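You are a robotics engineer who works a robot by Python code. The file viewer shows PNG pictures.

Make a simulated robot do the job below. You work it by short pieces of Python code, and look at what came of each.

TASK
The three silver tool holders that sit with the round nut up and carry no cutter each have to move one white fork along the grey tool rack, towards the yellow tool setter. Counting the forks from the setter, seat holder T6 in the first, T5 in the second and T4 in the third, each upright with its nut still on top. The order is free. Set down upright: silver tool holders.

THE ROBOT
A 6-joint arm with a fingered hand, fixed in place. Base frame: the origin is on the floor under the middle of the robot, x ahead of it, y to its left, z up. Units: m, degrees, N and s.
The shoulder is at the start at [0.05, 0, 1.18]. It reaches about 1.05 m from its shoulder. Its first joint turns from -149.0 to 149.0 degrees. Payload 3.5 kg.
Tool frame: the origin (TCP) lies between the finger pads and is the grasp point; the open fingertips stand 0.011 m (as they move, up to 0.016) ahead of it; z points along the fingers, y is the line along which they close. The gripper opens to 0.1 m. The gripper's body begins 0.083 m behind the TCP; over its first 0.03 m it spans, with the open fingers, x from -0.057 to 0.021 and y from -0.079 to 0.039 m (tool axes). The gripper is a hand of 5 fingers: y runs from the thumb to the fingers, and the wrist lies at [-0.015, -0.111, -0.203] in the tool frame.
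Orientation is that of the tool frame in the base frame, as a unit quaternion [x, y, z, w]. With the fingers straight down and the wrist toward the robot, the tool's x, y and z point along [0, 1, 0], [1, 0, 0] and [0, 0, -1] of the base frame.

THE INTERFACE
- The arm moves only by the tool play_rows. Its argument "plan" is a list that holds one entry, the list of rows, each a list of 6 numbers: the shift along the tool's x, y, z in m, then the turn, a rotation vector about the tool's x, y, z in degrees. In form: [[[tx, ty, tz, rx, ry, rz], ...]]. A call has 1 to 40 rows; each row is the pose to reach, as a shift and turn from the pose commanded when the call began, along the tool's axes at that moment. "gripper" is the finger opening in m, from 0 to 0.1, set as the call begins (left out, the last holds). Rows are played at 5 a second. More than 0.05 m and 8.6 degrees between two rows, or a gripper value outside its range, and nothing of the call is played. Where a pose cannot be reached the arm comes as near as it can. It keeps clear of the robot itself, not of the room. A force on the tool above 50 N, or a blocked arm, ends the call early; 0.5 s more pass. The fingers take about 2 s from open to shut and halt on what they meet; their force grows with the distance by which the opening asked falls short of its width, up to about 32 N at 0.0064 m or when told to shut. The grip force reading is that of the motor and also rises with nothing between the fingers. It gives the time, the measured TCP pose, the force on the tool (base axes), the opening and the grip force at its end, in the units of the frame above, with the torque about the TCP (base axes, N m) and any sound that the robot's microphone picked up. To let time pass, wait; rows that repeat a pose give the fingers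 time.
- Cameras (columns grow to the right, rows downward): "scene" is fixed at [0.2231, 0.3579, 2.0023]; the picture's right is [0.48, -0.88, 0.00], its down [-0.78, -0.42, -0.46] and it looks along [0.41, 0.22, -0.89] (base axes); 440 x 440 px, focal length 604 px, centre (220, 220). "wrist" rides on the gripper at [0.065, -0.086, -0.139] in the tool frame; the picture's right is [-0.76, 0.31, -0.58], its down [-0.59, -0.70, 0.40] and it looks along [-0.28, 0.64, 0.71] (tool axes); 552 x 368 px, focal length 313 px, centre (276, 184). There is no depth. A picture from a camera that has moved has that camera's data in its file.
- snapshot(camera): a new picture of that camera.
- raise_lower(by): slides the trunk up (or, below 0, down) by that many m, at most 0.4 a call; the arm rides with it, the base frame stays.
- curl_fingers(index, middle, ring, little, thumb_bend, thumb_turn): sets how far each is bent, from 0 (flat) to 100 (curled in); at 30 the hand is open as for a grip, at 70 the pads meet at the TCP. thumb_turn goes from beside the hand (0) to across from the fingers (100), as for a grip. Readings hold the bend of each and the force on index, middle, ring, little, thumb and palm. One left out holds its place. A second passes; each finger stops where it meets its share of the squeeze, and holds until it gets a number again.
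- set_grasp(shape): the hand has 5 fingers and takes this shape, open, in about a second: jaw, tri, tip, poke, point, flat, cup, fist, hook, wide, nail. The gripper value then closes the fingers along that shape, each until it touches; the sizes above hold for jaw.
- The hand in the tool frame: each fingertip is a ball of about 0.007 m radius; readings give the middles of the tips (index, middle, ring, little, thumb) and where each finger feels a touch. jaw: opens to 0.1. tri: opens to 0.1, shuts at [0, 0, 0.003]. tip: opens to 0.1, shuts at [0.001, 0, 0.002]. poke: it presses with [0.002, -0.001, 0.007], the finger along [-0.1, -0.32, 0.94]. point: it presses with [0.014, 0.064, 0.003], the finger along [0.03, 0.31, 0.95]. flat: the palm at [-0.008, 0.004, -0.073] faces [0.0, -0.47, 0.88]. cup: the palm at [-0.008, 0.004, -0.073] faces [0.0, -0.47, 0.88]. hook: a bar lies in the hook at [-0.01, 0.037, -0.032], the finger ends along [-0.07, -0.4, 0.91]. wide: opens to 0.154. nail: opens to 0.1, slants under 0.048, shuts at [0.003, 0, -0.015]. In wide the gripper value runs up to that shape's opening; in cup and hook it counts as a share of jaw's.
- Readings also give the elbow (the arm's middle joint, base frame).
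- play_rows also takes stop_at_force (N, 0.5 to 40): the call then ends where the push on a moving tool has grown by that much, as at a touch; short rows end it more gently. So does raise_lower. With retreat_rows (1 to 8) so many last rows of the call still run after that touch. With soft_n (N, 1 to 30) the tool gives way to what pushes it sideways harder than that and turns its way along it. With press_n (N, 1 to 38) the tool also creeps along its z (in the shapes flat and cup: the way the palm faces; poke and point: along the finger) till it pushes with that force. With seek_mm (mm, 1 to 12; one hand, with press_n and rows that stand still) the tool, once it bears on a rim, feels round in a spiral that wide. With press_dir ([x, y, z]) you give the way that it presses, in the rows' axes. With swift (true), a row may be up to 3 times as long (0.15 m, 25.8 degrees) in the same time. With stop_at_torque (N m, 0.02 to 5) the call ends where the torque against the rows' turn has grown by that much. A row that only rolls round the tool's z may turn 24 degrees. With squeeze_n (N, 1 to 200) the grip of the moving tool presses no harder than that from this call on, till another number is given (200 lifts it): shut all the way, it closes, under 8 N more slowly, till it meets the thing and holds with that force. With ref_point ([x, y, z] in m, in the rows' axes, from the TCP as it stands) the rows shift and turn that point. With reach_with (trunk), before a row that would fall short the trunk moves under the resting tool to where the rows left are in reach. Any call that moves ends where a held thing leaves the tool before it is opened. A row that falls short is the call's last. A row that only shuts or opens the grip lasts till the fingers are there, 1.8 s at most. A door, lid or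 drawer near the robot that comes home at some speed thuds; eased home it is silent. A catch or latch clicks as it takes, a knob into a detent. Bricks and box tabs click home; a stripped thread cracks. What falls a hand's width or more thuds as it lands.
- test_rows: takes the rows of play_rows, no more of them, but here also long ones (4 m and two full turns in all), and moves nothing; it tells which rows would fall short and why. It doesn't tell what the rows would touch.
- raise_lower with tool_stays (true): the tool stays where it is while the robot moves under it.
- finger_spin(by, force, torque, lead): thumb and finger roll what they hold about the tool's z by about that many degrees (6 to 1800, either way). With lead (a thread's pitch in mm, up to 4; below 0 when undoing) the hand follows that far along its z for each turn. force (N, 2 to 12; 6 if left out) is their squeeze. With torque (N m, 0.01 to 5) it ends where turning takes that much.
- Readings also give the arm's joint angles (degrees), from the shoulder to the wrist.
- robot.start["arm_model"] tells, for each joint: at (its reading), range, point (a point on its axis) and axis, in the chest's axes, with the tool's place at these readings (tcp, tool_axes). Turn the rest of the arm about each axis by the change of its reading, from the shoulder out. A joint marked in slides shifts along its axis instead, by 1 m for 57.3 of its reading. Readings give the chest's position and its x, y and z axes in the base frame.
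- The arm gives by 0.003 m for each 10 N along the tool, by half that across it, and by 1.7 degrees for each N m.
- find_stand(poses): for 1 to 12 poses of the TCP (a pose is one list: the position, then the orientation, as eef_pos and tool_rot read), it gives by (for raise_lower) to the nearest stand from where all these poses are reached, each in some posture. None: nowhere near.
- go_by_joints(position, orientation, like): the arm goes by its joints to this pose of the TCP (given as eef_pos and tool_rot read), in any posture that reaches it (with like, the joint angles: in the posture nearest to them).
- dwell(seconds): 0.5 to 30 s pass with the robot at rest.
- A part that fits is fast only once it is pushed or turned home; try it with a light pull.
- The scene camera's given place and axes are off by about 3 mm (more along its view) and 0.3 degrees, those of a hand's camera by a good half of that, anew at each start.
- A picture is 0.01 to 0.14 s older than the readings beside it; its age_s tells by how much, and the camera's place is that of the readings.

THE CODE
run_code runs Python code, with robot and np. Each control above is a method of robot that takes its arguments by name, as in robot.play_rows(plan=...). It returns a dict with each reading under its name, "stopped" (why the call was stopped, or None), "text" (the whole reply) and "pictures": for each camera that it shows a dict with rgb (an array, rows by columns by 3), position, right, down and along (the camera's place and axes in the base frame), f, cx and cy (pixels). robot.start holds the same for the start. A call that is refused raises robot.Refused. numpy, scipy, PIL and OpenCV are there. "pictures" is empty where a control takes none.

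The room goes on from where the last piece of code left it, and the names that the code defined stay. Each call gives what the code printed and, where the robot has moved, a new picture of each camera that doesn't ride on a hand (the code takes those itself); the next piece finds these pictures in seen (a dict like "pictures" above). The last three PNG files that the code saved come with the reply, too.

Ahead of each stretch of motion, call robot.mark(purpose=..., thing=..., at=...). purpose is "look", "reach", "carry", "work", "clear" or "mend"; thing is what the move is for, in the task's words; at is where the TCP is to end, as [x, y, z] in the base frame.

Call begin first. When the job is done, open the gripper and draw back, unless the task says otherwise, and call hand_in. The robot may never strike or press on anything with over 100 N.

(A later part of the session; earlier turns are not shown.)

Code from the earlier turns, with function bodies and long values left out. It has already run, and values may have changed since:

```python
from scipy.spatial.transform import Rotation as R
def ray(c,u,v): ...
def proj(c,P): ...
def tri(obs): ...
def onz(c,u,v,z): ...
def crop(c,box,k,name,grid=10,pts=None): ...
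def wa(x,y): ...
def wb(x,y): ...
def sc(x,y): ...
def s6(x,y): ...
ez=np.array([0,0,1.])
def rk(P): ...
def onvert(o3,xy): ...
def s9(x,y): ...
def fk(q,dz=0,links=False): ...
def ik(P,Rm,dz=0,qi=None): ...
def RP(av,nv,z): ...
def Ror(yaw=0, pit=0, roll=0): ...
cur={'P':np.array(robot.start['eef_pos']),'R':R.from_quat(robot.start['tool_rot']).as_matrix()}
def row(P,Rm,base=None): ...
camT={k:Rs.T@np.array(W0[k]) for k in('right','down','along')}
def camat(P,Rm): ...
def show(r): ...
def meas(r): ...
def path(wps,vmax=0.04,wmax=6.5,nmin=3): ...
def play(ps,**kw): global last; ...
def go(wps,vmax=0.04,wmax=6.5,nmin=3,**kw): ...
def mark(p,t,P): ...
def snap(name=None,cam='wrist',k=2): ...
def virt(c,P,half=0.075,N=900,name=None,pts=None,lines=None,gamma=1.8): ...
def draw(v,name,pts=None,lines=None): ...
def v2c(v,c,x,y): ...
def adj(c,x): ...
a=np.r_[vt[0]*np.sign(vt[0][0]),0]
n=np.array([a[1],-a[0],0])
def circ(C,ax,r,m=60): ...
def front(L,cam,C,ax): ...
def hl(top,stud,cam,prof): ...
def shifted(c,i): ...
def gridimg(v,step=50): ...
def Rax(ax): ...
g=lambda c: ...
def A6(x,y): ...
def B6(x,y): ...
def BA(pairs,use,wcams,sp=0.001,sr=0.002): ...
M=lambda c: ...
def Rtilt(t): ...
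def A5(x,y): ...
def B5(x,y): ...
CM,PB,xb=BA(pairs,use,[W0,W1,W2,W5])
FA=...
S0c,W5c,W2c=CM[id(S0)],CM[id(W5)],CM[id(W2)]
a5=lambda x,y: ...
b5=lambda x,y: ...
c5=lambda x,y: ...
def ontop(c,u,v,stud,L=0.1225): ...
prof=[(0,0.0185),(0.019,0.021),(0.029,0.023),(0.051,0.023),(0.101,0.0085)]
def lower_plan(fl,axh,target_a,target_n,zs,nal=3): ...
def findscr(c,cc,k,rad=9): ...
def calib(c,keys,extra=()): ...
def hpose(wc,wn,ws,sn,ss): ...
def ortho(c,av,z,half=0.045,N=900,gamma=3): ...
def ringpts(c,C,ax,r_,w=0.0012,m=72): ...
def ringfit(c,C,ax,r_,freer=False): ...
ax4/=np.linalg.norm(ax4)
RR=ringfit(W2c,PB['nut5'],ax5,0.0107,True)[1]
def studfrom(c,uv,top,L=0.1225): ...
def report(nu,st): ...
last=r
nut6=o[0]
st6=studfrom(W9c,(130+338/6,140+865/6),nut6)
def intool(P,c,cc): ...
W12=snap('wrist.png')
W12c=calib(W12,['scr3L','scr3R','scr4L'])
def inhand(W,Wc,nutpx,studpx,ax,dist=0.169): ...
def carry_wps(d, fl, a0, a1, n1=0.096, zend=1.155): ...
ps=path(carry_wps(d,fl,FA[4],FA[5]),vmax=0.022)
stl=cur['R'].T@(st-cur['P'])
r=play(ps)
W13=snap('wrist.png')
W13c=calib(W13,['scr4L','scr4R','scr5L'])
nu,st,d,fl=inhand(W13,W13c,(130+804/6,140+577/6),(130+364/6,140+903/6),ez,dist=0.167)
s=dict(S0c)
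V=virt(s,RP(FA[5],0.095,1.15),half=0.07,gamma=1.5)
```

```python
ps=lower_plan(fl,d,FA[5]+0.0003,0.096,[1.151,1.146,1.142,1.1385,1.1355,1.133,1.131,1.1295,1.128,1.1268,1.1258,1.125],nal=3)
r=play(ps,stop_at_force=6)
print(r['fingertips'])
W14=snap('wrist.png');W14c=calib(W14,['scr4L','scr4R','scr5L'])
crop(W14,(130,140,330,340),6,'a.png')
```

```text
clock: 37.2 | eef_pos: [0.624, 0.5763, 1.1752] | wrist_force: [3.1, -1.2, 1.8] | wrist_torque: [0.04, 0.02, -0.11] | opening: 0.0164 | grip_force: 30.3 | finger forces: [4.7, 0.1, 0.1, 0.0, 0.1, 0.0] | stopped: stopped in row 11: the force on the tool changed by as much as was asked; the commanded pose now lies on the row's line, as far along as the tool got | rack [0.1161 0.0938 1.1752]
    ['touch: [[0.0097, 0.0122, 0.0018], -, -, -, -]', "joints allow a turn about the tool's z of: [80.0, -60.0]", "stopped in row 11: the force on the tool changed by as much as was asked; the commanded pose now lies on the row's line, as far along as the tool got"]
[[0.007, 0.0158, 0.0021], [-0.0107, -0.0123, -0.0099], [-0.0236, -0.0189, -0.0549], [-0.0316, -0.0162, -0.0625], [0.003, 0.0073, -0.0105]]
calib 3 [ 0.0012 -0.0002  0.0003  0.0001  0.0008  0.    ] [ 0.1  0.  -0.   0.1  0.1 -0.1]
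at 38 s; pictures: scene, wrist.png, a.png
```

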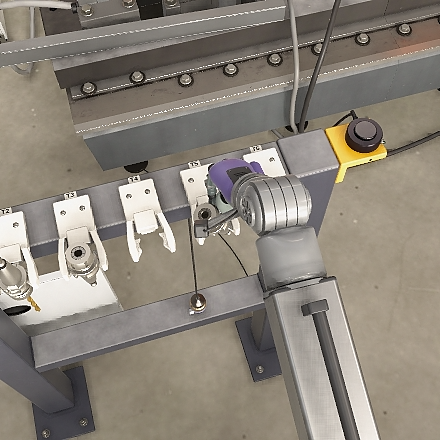

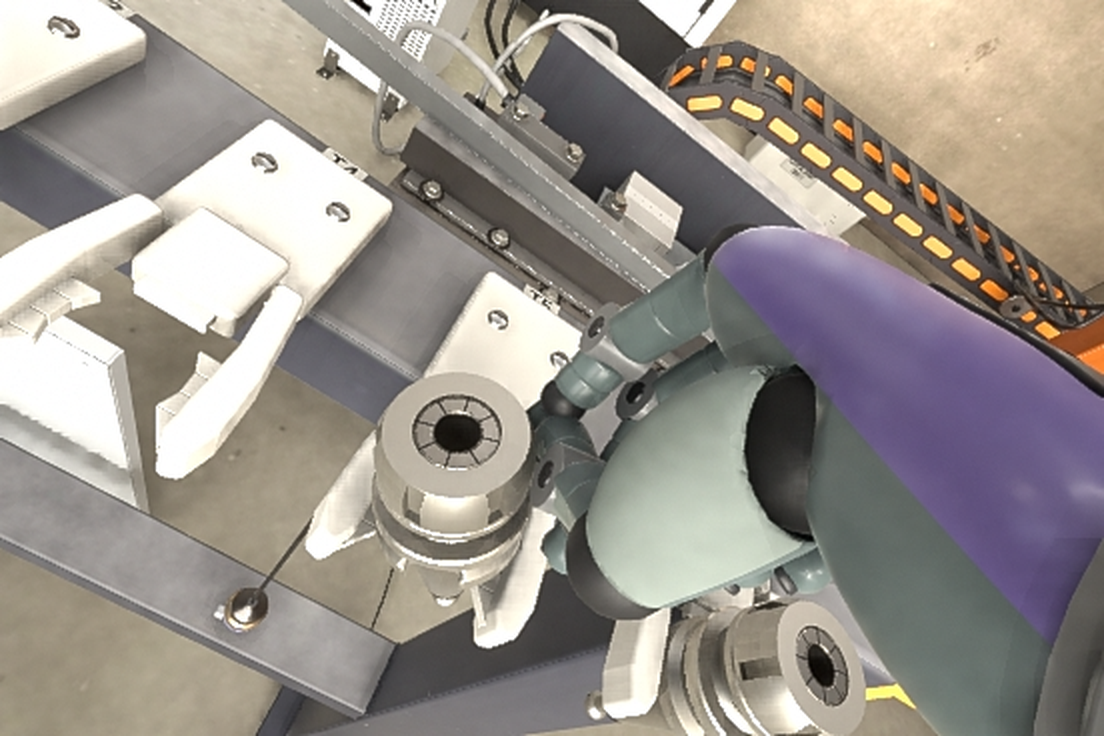

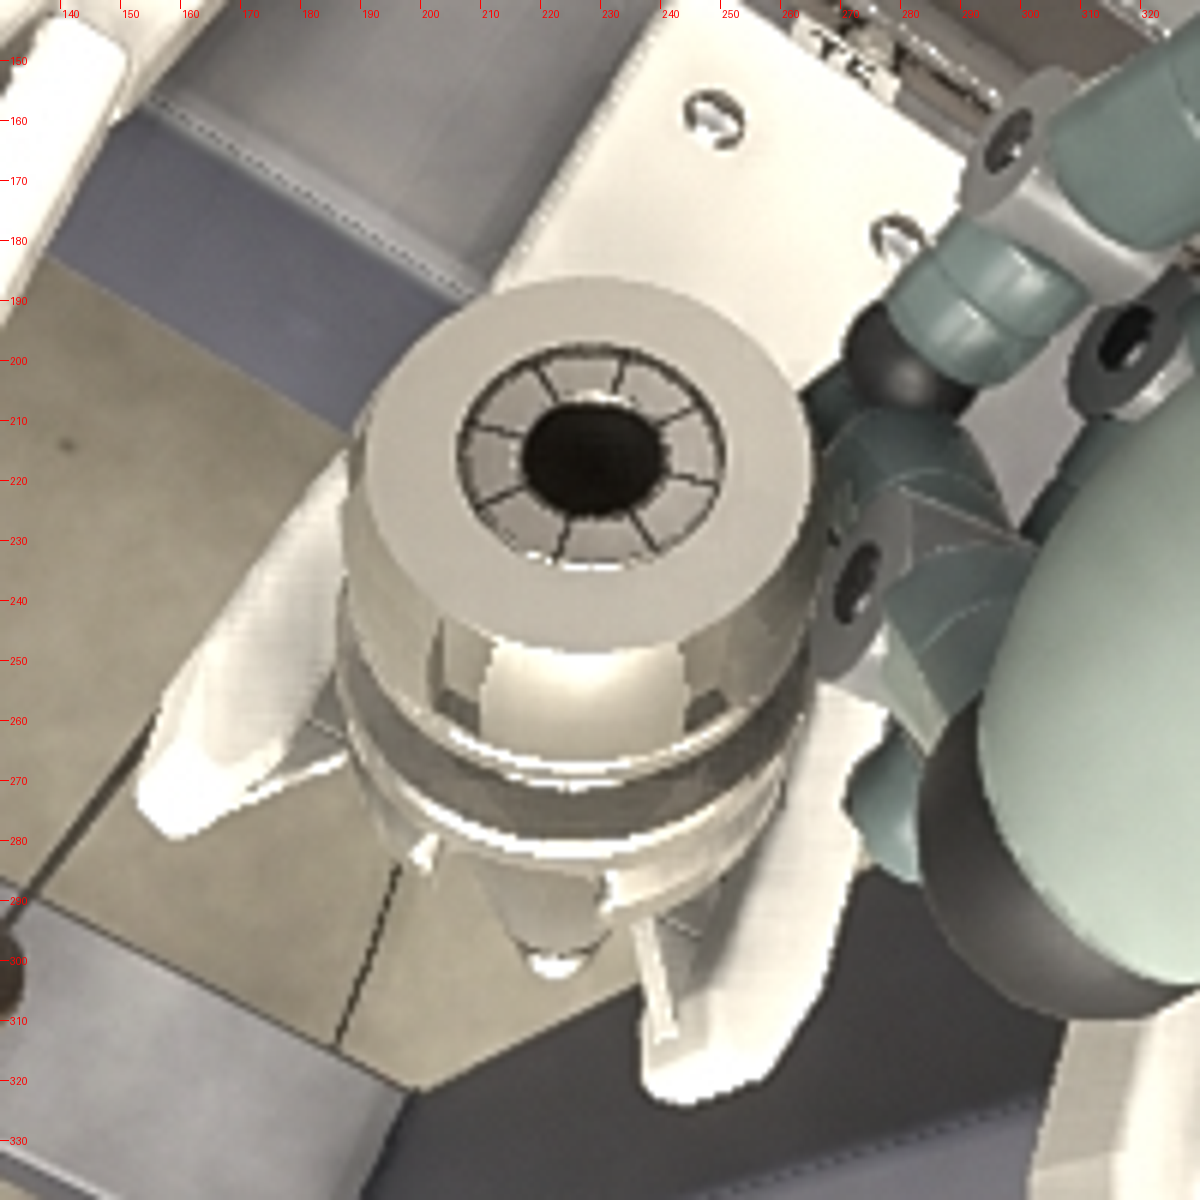

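```python
S14=seen['scene'];crop(S14,(170,160,270,260),10,'c.png')
axg=ez*np.cos(np.radians(20))-a*np.sin(np.radians(20))
for it in range(2):
    nu,st,d,fl=inhand(W14,W14c,(130+592/6,140+457/6),(130+556/6,140+945/6),axg,dist=0.162);axg=d
V=virt(W14c,RP(FA[5],0.095,1.15),half=0.055,gamma=1.5);draw(V,'a.png',lines=hl(nu,st,V,prof),pts=[nu,st])
s=dict(S0c);s['rgb']=S14['rgb']
V=virt(s,RP(FA[5],0.095,1.15),half=0.07,gamma=1.5);draw(V,'b.png',lines=hl(nu,st,V,prof),pts=[nu,st])
print(last['text'])
```

```text
(np.float64(0.010614157431767062), 63, np.float64(0.32176506344779326)) tool [ 0.03   -0.0045 -0.0083] [-0.0265 -0.0023  0.1004]
nut [0.0876 0.0969 1.185 ] stud [0.1329 0.0912 1.0713] tilt a,n -21.73 2.92 flange [0.1064 0.0945 1.1376]
(np.float64(0.010614157431767062), 55, np.float64(0.1749622243915225)) tool [ 0.03   -0.0047 -0.0083] [-0.0265 -0.0022  0.1004]
nut [0.0876 0.0972 1.1849] stud [0.1329 0.0911 1.0712] tilt a,n -21.73 3.04 flange [0.1064 0.0947 1.1376]
clock: 37.2
eef_pos: [0.624, 0.5763, 1.1752]
tool_rot: [0.382, 0.923, 0.036, -0.042]
wrist_force: [3.1, -1.2, 1.8]
wrist_torque: [0.04, 0.02, -0.11]
opening: 0.0164
grip_force: 30.3
shape: tri
bend: [66.0, 81.0, 100.0, 100.0, 82.0, 100.0]
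finger forces: [4.7, 0.1, 0.1, 0.0, 0.1, 0.0]
fingertips: [[0.007, 0.0158, 0.0021], [-0.0107, -0.0123, -0.0099], [-0.0236, -0.0189, -0.0549], [-0.0316, -0.0162, -0.0625], [0.003, 0.0073, -0.0105]]
touch: [[0.0097, 0.0122, 0.0018], -, -, -, -]
joint angles: [-42.2, 105.5, 0.0, 13.8, 7.1, -66.6, -1.3]
elbow: [0.4939, 0.4025, 1.3445]
joints allow a turn about the tool's z of: [80.0, -60.0]
trunk travel left (down, up): [-0.675, 0.035]
chest position: [0.0019, 0.0019, 1.1795]
chest axes: [[1.0, -0.0004, -0.0011], [0.0004, 1.0, -0.0013], [0.0011, 0.0013, 1.0]]
stopped in row 11: the force on the tool changed by as much as was asked; the commanded pose now lies on the row's line, as far along as the tool got
at 38 s; pictures: c.png, a.png, b.png
```

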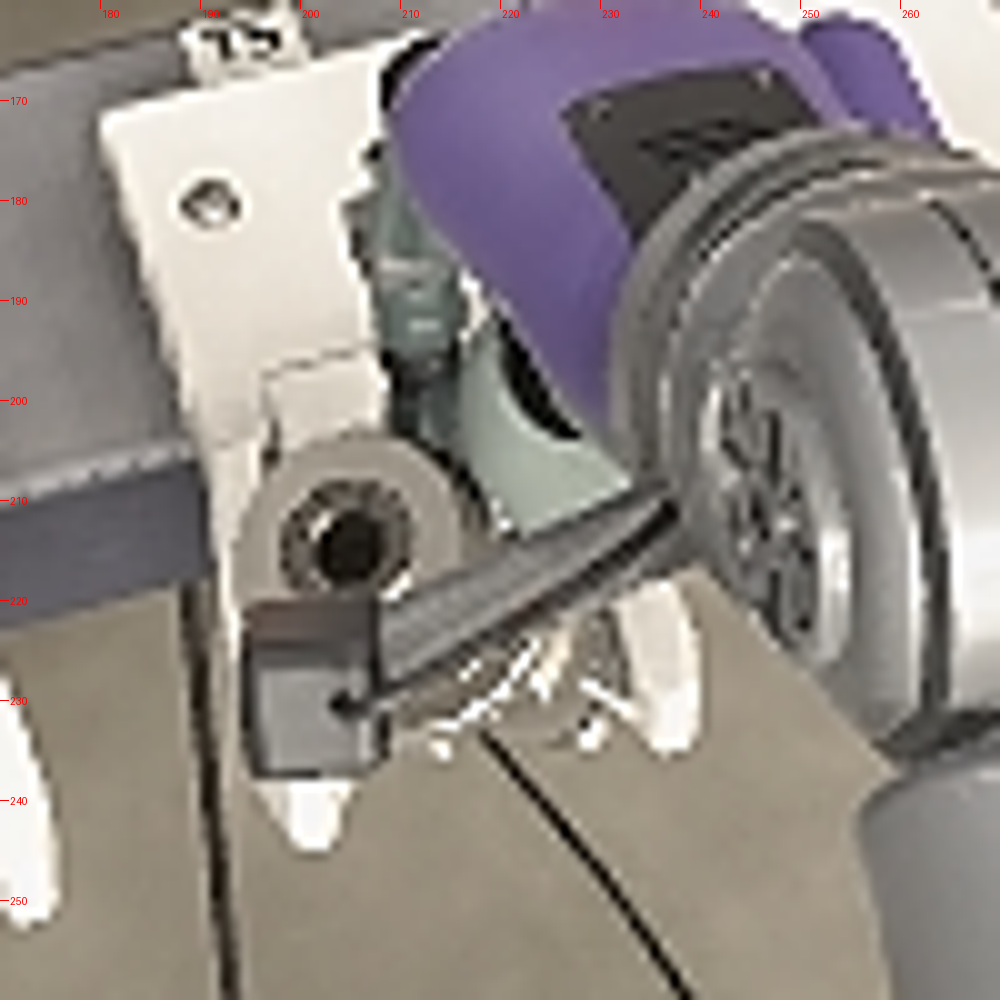

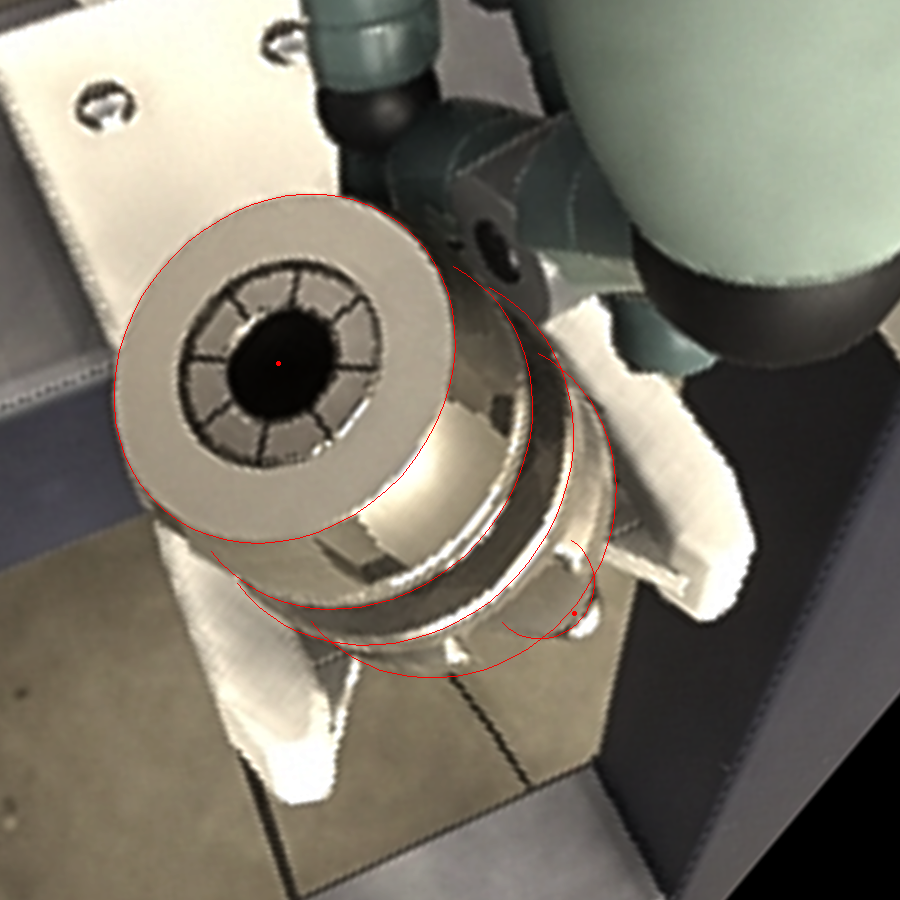

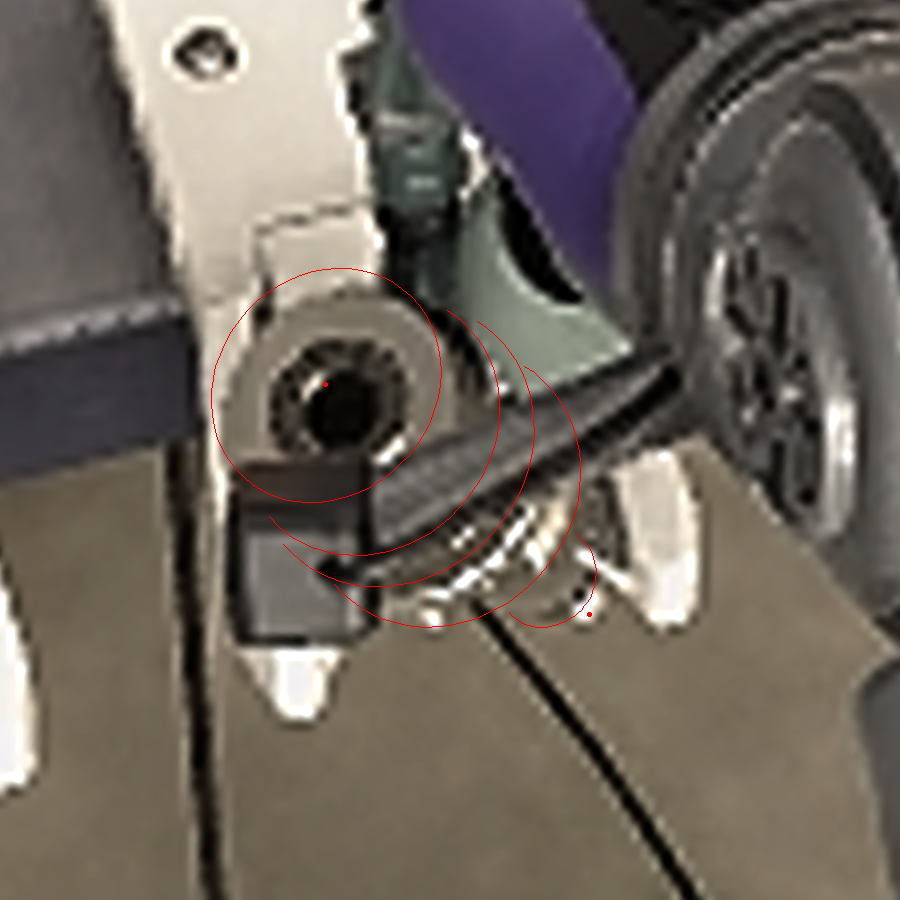

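```python
W15=snap('wrist.png');W15c=calib(W15,['scr4L','scr4R','scr5L']);S15=snap(cam='scene')
crop(W15,(130,140,330,340),6,'a.png');crop(S15,(170,160,270,260),10,'c.png')
```

```text
calib 3 [ 0.001   0.0007  0.0004 -0.0003  0.0007 -0.0005] [-0.2  0.3  0.2 -0.1  0.2 -0.2]
at 38 s; pictures: wrist.png, a.png, c.png
```

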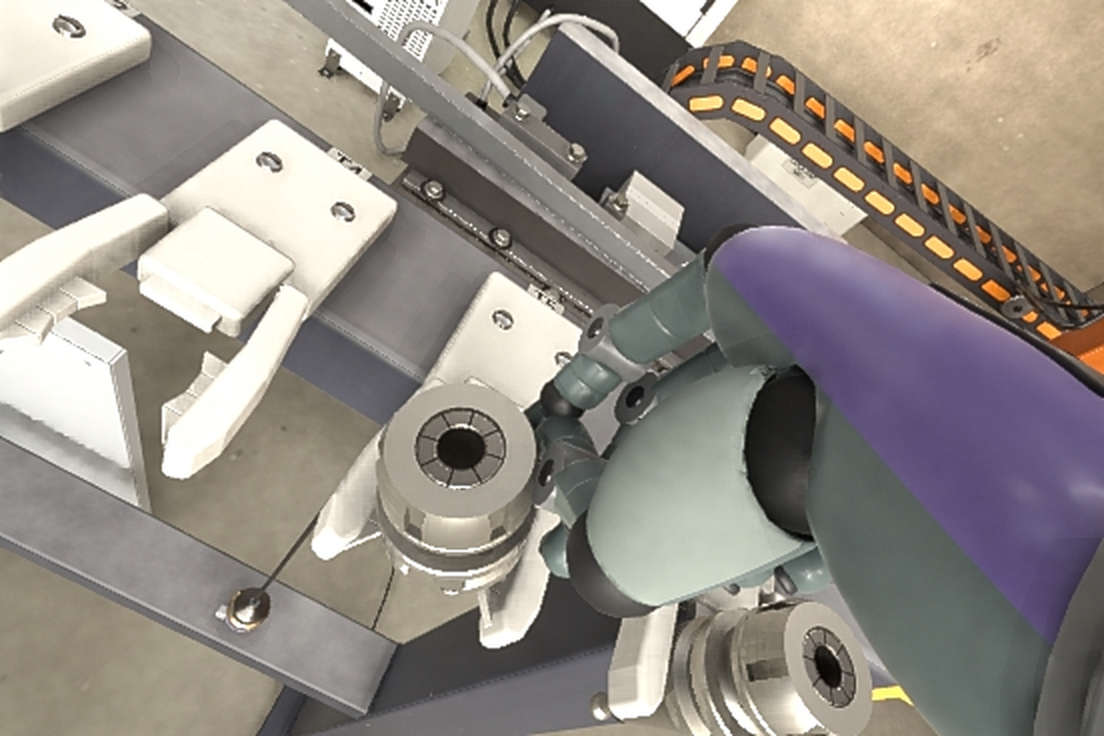

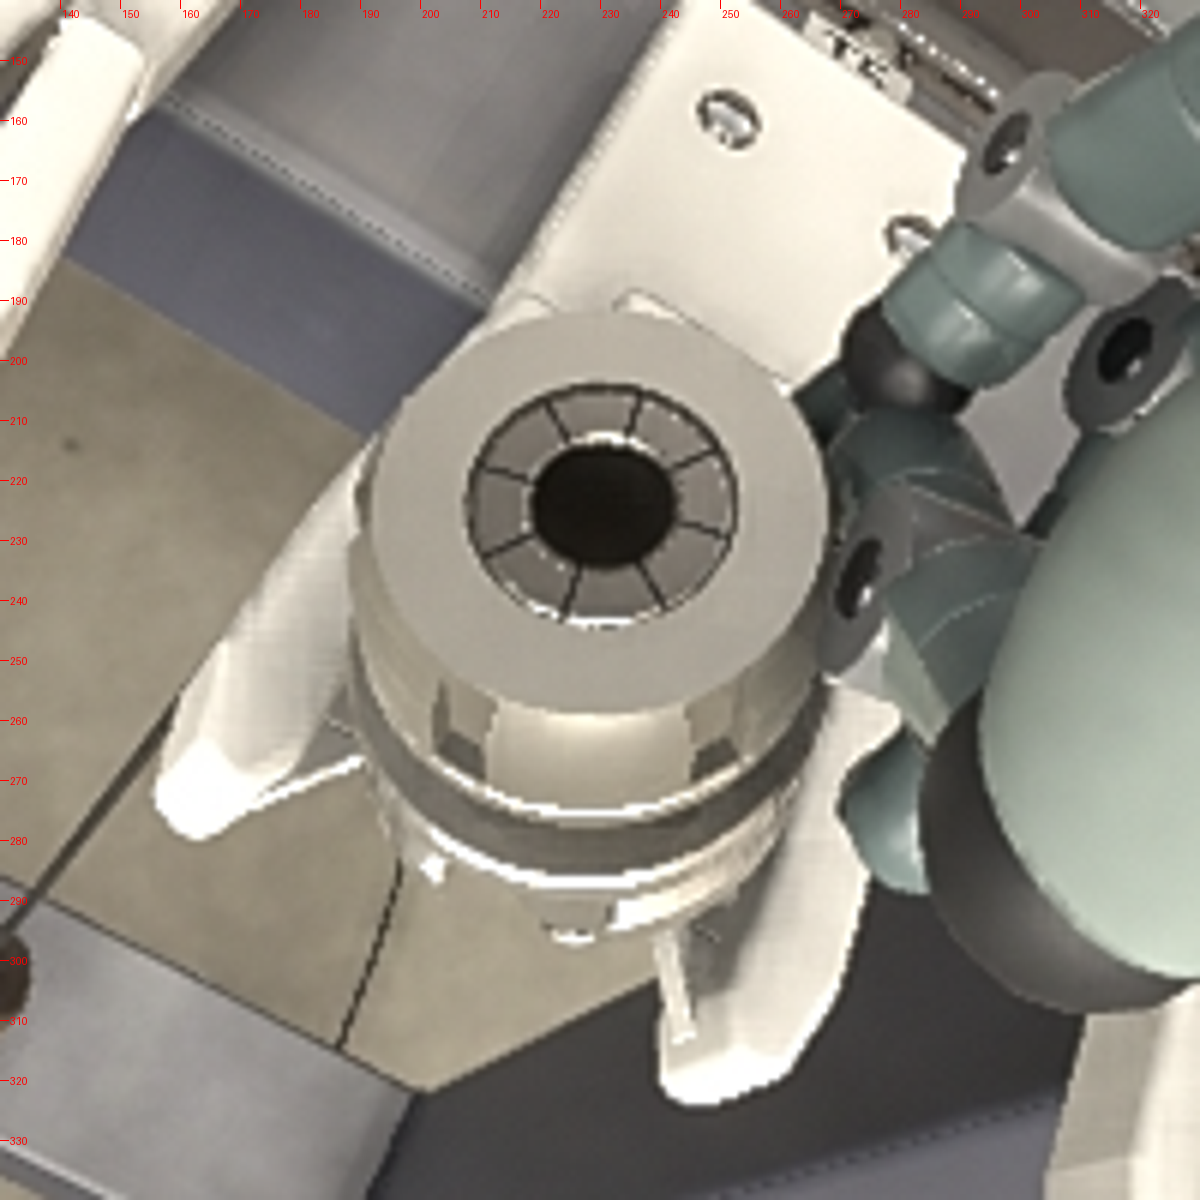

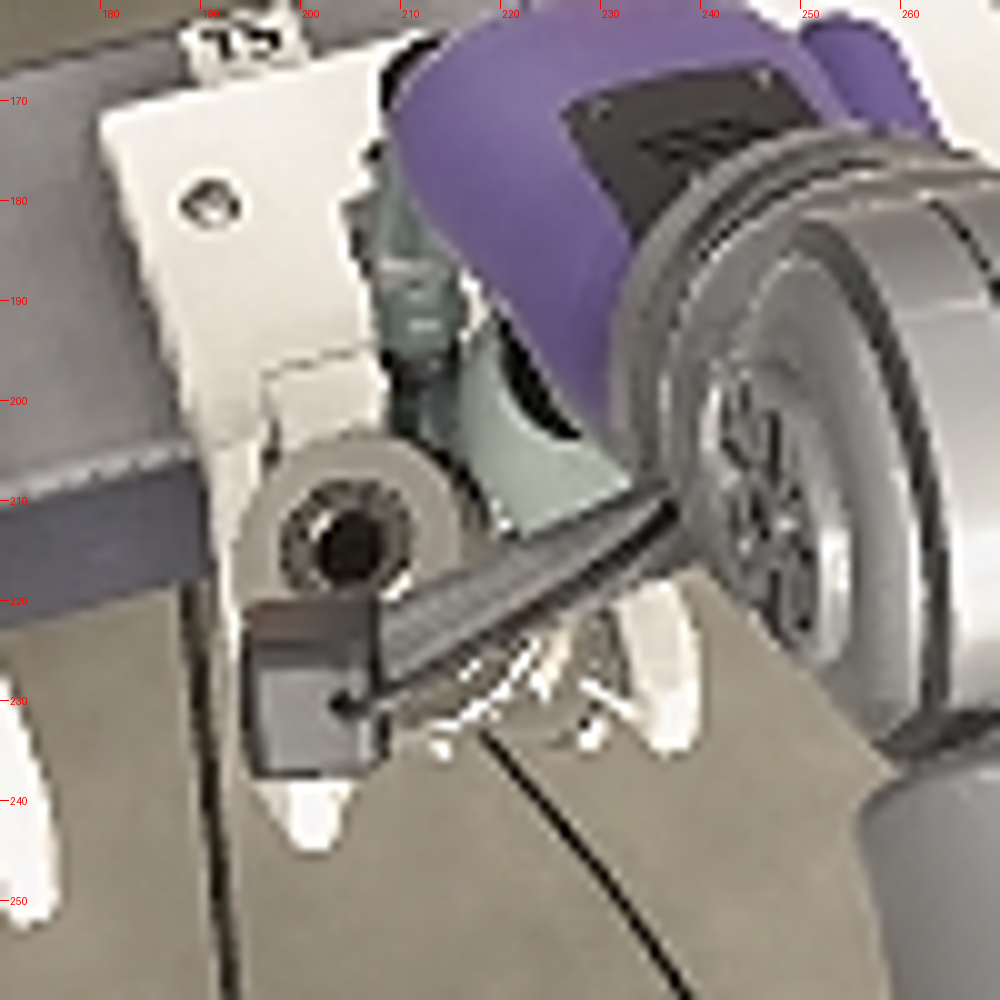

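```python
cur['P'],cur['R']=meas(last);Pm,Rm=cur['P'].copy(),cur['R'].copy()
mark('mend','holder T5: let it sink upright in the second fork',Pm+0.026*a)
r=play([(Pm+x*a,Rm) for x in(0.002,0.005,0.009,0.013,0.017,0.020,0.023,0.026)])
print(r['fingertips'])
W16=snap('wrist.png');W16c=calib(W16,['scr4L','scr4R','scr5L'])
crop(W16,(110,140,310,340),6,'a.png')
```

```text
clock: 39.7 | eef_pos: [0.6404, 0.5602, 1.1711] | wrist_force: [0.4, 1.0, -0.4] | wrist_torque: [0.0, 0.03, 0.03] | opening: 0.0001 | grip_force: 0.1 | finger forces: [0.0, 0.0, 0.0, 0.0, 0.0, 0.1] | stopped: None | rack [0.1391 0.0936 1.1711]
    ["joints allow a turn about the tool's z of: [80.0, -60.0]"]
[[0.0084, 0.0124, 0.0028], [-0.0092, -0.0018, 0.0023], [-0.0237, -0.0161, -0.0409], [-0.0326, -0.0159, -0.0493], [0.0028, -0.0001, 0.0007]]
calib 3 [-0.0001 -0.0001 -0.0007  0.0002 -0.0002 -0.    ] [-0.1  0.1 -0.1 -0.2  0.2  0.2]
at 40 s; pictures: scene, wrist.png, a.png
```

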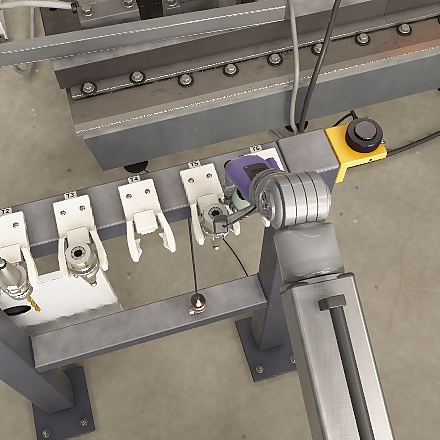

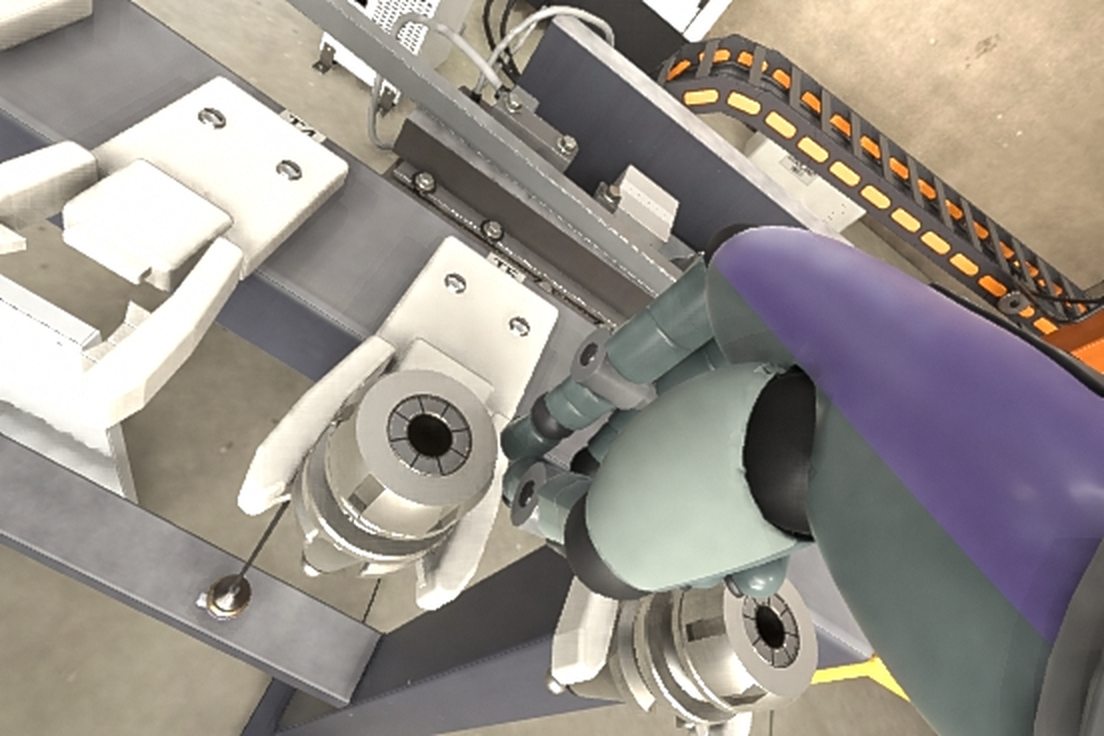

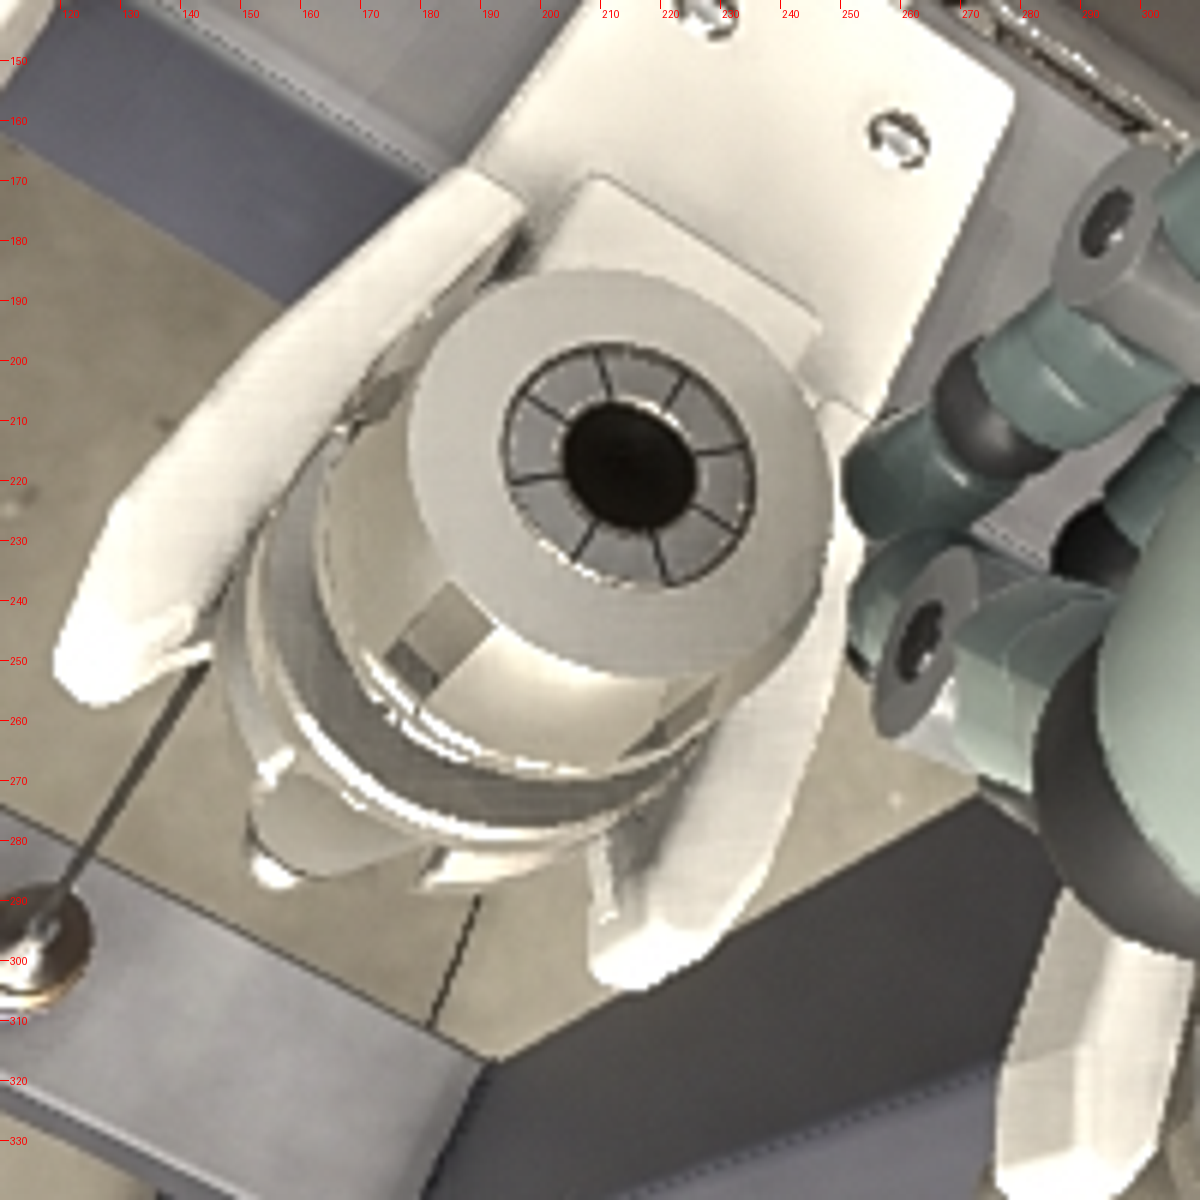

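```python
W16=snap();W16c=calib(W16,['scr4L','scr4R','scr5L','scr5R'])
nu,st,d,fl=inhand(W16,W16c,(110+629/6,140+465/6),(110+280/6,140+858/6),ez,dist=0.165)
V=virt(W16c,RP(FA[5],0.095,1.15),half=0.055,gamma=1.5);draw(V,'a.png',lines=hl(nu,st,V,prof),pts=[nu,st])
s=dict(S0c);s['rgb']=seen['scene']['rgb']
V=virt(s,RP(FA[5],0.095,1.15),half=0.07,gamma=1.5);draw(V,'b.png',lines=hl(nu,st,V,prof),pts=[nu,st])
print('T6',proj(W16c,nut6)*2,proj(W16c,st6)*2)
```

```text
calib 4 [-0.0002  0.     -0.0005  0.0002 -0.0001 -0.0006] [-0.1  0.2 -0.2 -0.   0.2 -0.1  0.1 -0.1]
(np.float64(0.010614157431767062), 50, np.float64(0.15467161599931076)) tool [ 0.035  -0.0083 -0.0057] [ 0.0221 -0.0133  0.116 ]
nut [0.106  0.1018 1.1803] stud [0.1063 0.1029 1.0578] tilt a,n -0.18 -0.53 flange [0.1061 0.1023 1.1293]
T6 [769.8949 626.3626] [554.3759 681.6436]
at 40 s; pictures: a.png, b.png
```

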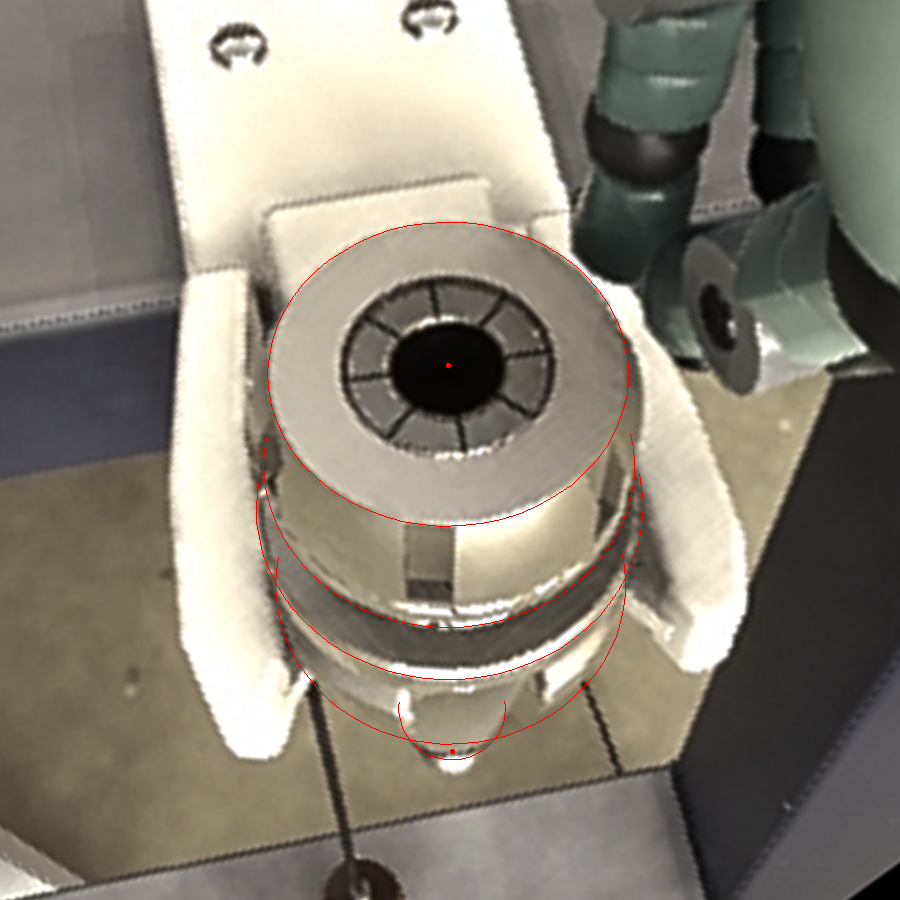

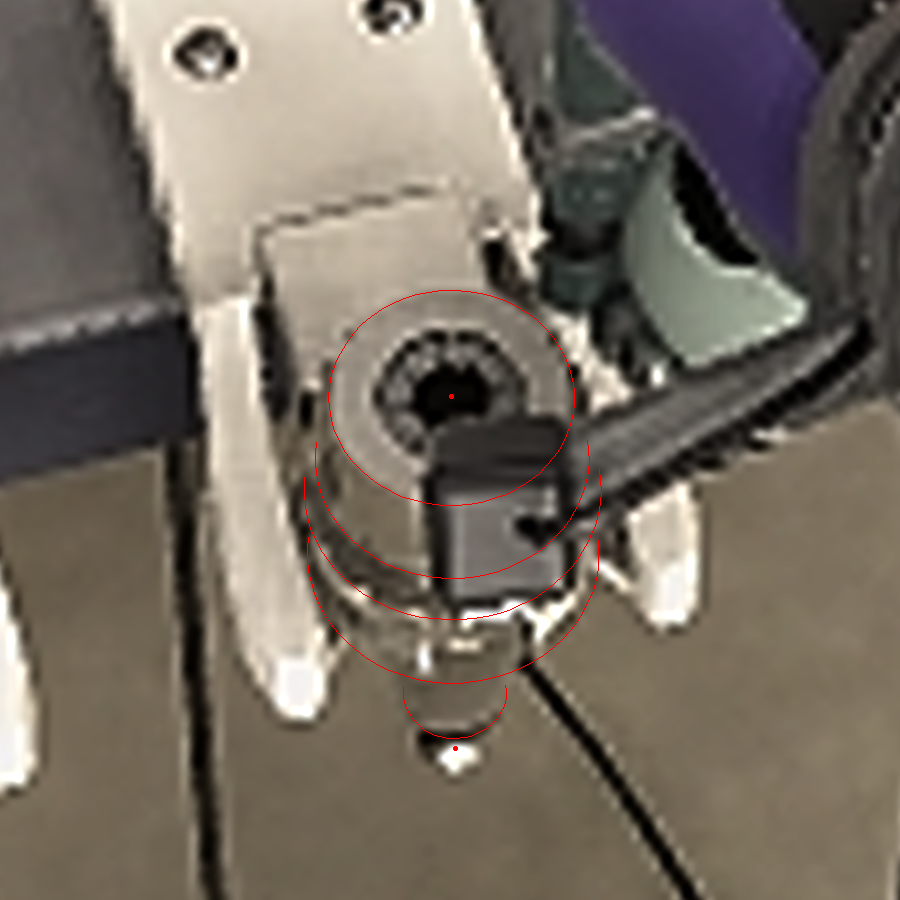

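```python
def truetool(W,Wc):
    Mt=np.stack([camT['right'],camT['down'],camT['along']],1)@R.from_rotvec(xb[9:12]).as_matrix()
    Rt=M(Wc)@Mt.T;u_,_,vt=np.linalg.svd(Rt);Rt=u_@vt
    Pt=Wc['position']-Rt@(np.array([0.065,-0.086,-0.139])+np.stack([camT['right'],camT['down'],camT['along']],1)@xb[6:9])
    return Pt,Rt
Pt,Rt=truetool(W16,W16c);print(rk(Pt),rk(np.array(last['eef_pos'])),np.degrees(R.from_matrix(Rt.T@meas(last)[1]).as_rotvec()))
cur['P'],cur['R']=Pt,meas(last)[1]
Rv=Rtilt(0);nut5b=nu.copy()
G=nu-Rv@np.array([0.0,-0.0015,-0.0080])
ps=[(cur['P'],cur['R'])]+path([(G+0.018*a+0.001*ez,Rtilt(2.5)),(G,Rv)],vmax=0.012)
for p,_ in ps: print(rk(p))
mark('mend','holder T5: grip again to seat it fully',G)
r=play(ps,gripper=0.07)
W17=snap('wrist.png');W17c=calib(W17,['scr4L','scr4R','scr5L'])
o=ringfit(W17c,nu,ez,RR);print(rk(o[0]),o[1:],intool(o[0],W17,W17c),r['fingertips'])
```

```text
[0.1402 0.0932 1.1713] [0.1391 0.0936 1.1711] [-0.2014  0.199  -0.0348]
[0.1402 0.0932 1.1713]
[0.1362 0.0958 1.1721]
[0.1281 0.0997 1.1732]
[0.1195 0.1003 1.1733]
[0.1106 0.1003 1.1728]
[0.106  0.1003 1.1723]
clock: 42.5 | eef_pos: [0.6099, 0.5787, 1.1732] | wrist_force: [0.3, -0.3, -0.7] | wrist_torque: [0.02, 0.0, -0.02] | opening: 0.0696 | grip_force: 0.1 | finger forces: [0.0, 0.1, 0.0, 0.1, 0.0, 0.1] | stopped: None | rack [0.1044 0.102  1.1732]
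    ["joints allow a turn about the tool's z of: [80.0, -60.0]"]
calib 3 [ 0.0001 -0.0008  0.0005  0.0004  0.0002 -0.0002] [-0.   0.3  0.1 -0.2 -0.1 -0.3]
[0.106  0.101  1.1795] (np.float64(0.010614157431767062), 55, np.float64(0.2210310224692386)) [ 0.0003  0.0001 -0.0071] [[0.0095, 0.0423, 0.004], [-0.0096, 0.0425, 0.0034], [-0.0237, -0.0161, -0.0409], [-0.0326, -0.0159, -0.0493], [0.0005, -0.0428, 0.003]]
at 43 s; pictures: scene, wrist.png
```

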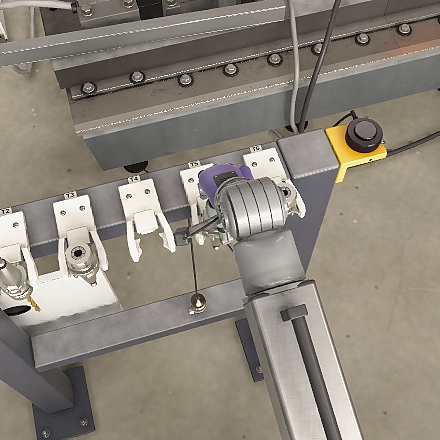

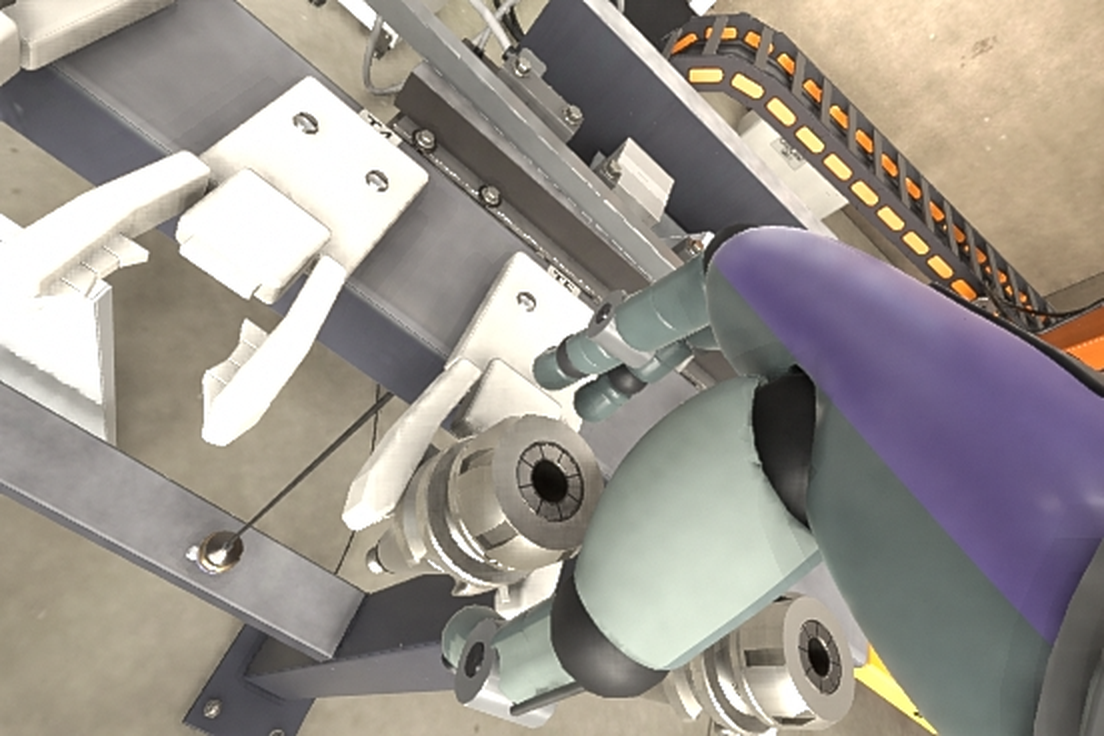

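```python
r=play([(cur['P'],cur['R'])]*2,gripper=0.0,squeeze_n=16)
print(r['fingertips'])
W18=snap('wrist.png');W18c=calib(W18,['scr4L','scr4R','scr5L'])
o=ringfit(W18c,o[0],ez,RR);print(rk(o[0]),o[1:],intool(o[0],W18,W18c))
```

```text
clock: 45.1 | eef_pos: [0.6102, 0.5791, 1.1732] | wrist_force: [0.9, 0.5, 0.4] | wrist_torque: [0.04, 0.01, -0.03] | opening: 0.0305 | grip_force: 15.8 | finger forces: [8.5, 9.2, 0.1, 0.0, 15.7, 0.0] | stopped: None | rack [0.1044 0.1015 1.1732]
    ['mean force: [0.41, 0.34, -0.2]', 'touch: [[0.0082, 0.0181, 0.0039], [-0.0067, 0.0172, 0.0041], -, -, [0.0012, -0.0231, 0.0033]]', "joints allow a turn about the tool's z of: [80.0, -60.0]"]
[[0.0084, 0.022, 0.0049], [-0.009, 0.0206, 0.0038], [-0.0229, -0.0184, -0.0495], [-0.0314, -0.0183, -0.0592], [-0.0004, -0.0281, 0.0027]]
calib 3 [ 0.     -0.0009  0.0001  0.0005  0.0001  0.0001] [-0.   0.3  0.1 -0.3 -0.1 -0. ]
[0.1061 0.1015 1.1791] (np.float64(0.010614157431767062), 54, np.float64(0.24240523565882233)) [-0.     -0.0008 -0.0065]
at 45 s; pictures: scene, wrist.png
```

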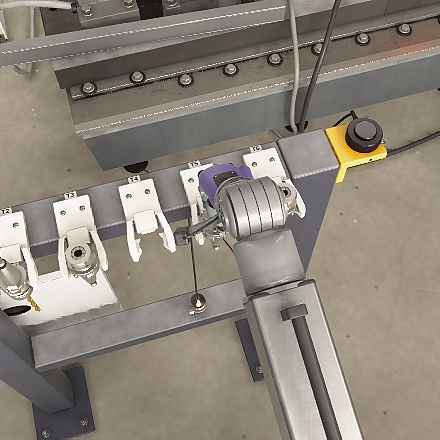

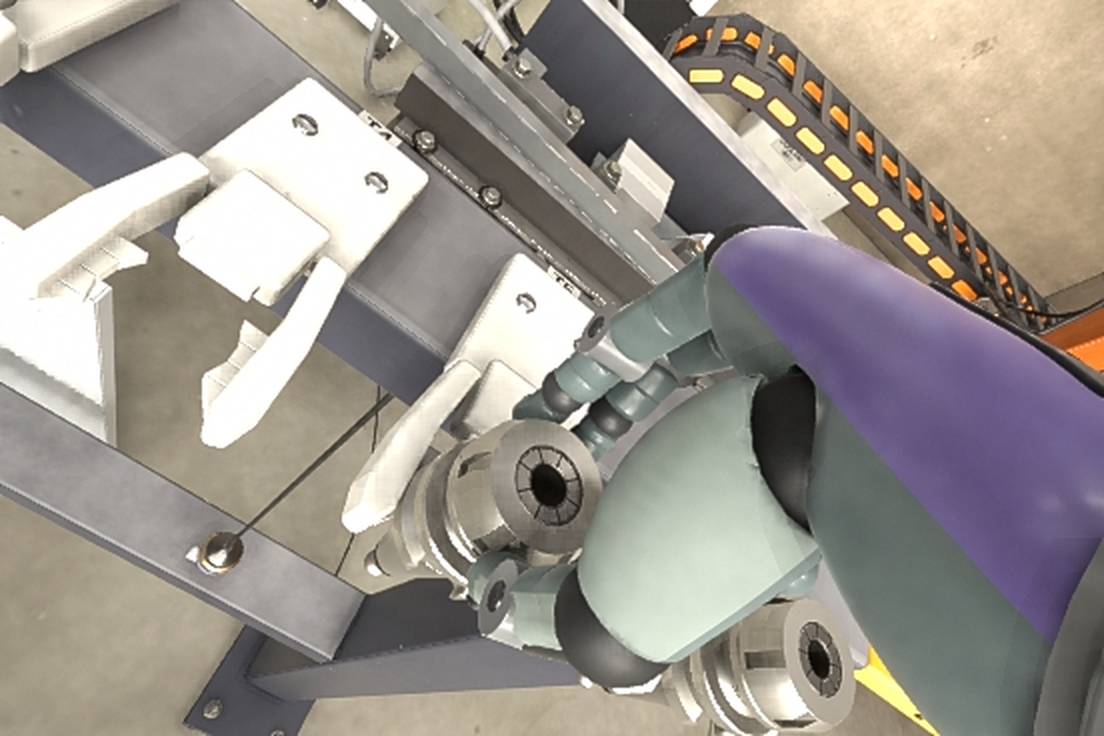

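```python
P0,R0=cur['P'].copy(),cur['R'].copy()
st_=[(0,0,0.002),(0.0003,-0.001,0.004),(0.0007,-0.0035,0.004),(0.001,-0.0056,0.0035),(0.001,-0.0058,0.0015),(0.001,-0.0058,-0.0002)]
mark('mend','holder T5: seat it in the second fork',P0+0.001*a-0.0058*n)
r=play([(P0+x*a+y*n+z*ez,R0) for x,y,z in st_],stop_at_force=14)
print(r['fingertips'])
W19=snap('wrist.png');W19c=calib(W19,['scr4L','scr4R','scr5L'])
o=ringfit(W19c,o[0]+0.001*a-0.0058*n,ez,RR);print(rk(o[0]),o[1:],intool(o[0],W19,W19c))
crop(W19,(130,140,330,340),6,'a.png')
```

```text
clock: 46.5 | eef_pos: [0.6168, 0.5827, 1.1731] | wrist_force: [-0.1, 0.2, -4.0] | wrist_torque: [0.02, 0.0, -0.03] | opening: 0.03 | grip_force: 16.2 | finger forces: [8.1, 8.6, 0.0, 0.0, 15.9, 0.1] | stopped: None | rack [0.1065 0.0943 1.1731]
    ['touch: [[0.0074, 0.0171, 0.0043], [-0.0075, 0.0177, 0.005], -, -, [0.0011, -0.0227, 0.0034]]', "joints allow a turn about the tool's z of: [80.0, -60.0]"]
[[0.0084, 0.022, 0.0049], [-0.009, 0.0206, 0.0038], [-0.023, -0.0193, -0.055], [-0.0318, -0.0164, -0.0623], [-0.0004, -0.0281, 0.0027]]
calib 3 [ 0.0006  0.0001  0.0008 -0.0001  0.0006 -0.0003] [ 0.   0.4  0.  -0.2  0.  -0.2]
[0.1068 0.0961 1.1793] (np.float64(0.010614157431767062), 56, np.float64(0.18820735030736535)) [ 0.0004 -0.0017 -0.0069]
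at 47 s; pictures: scene, wrist.png, a.png
```

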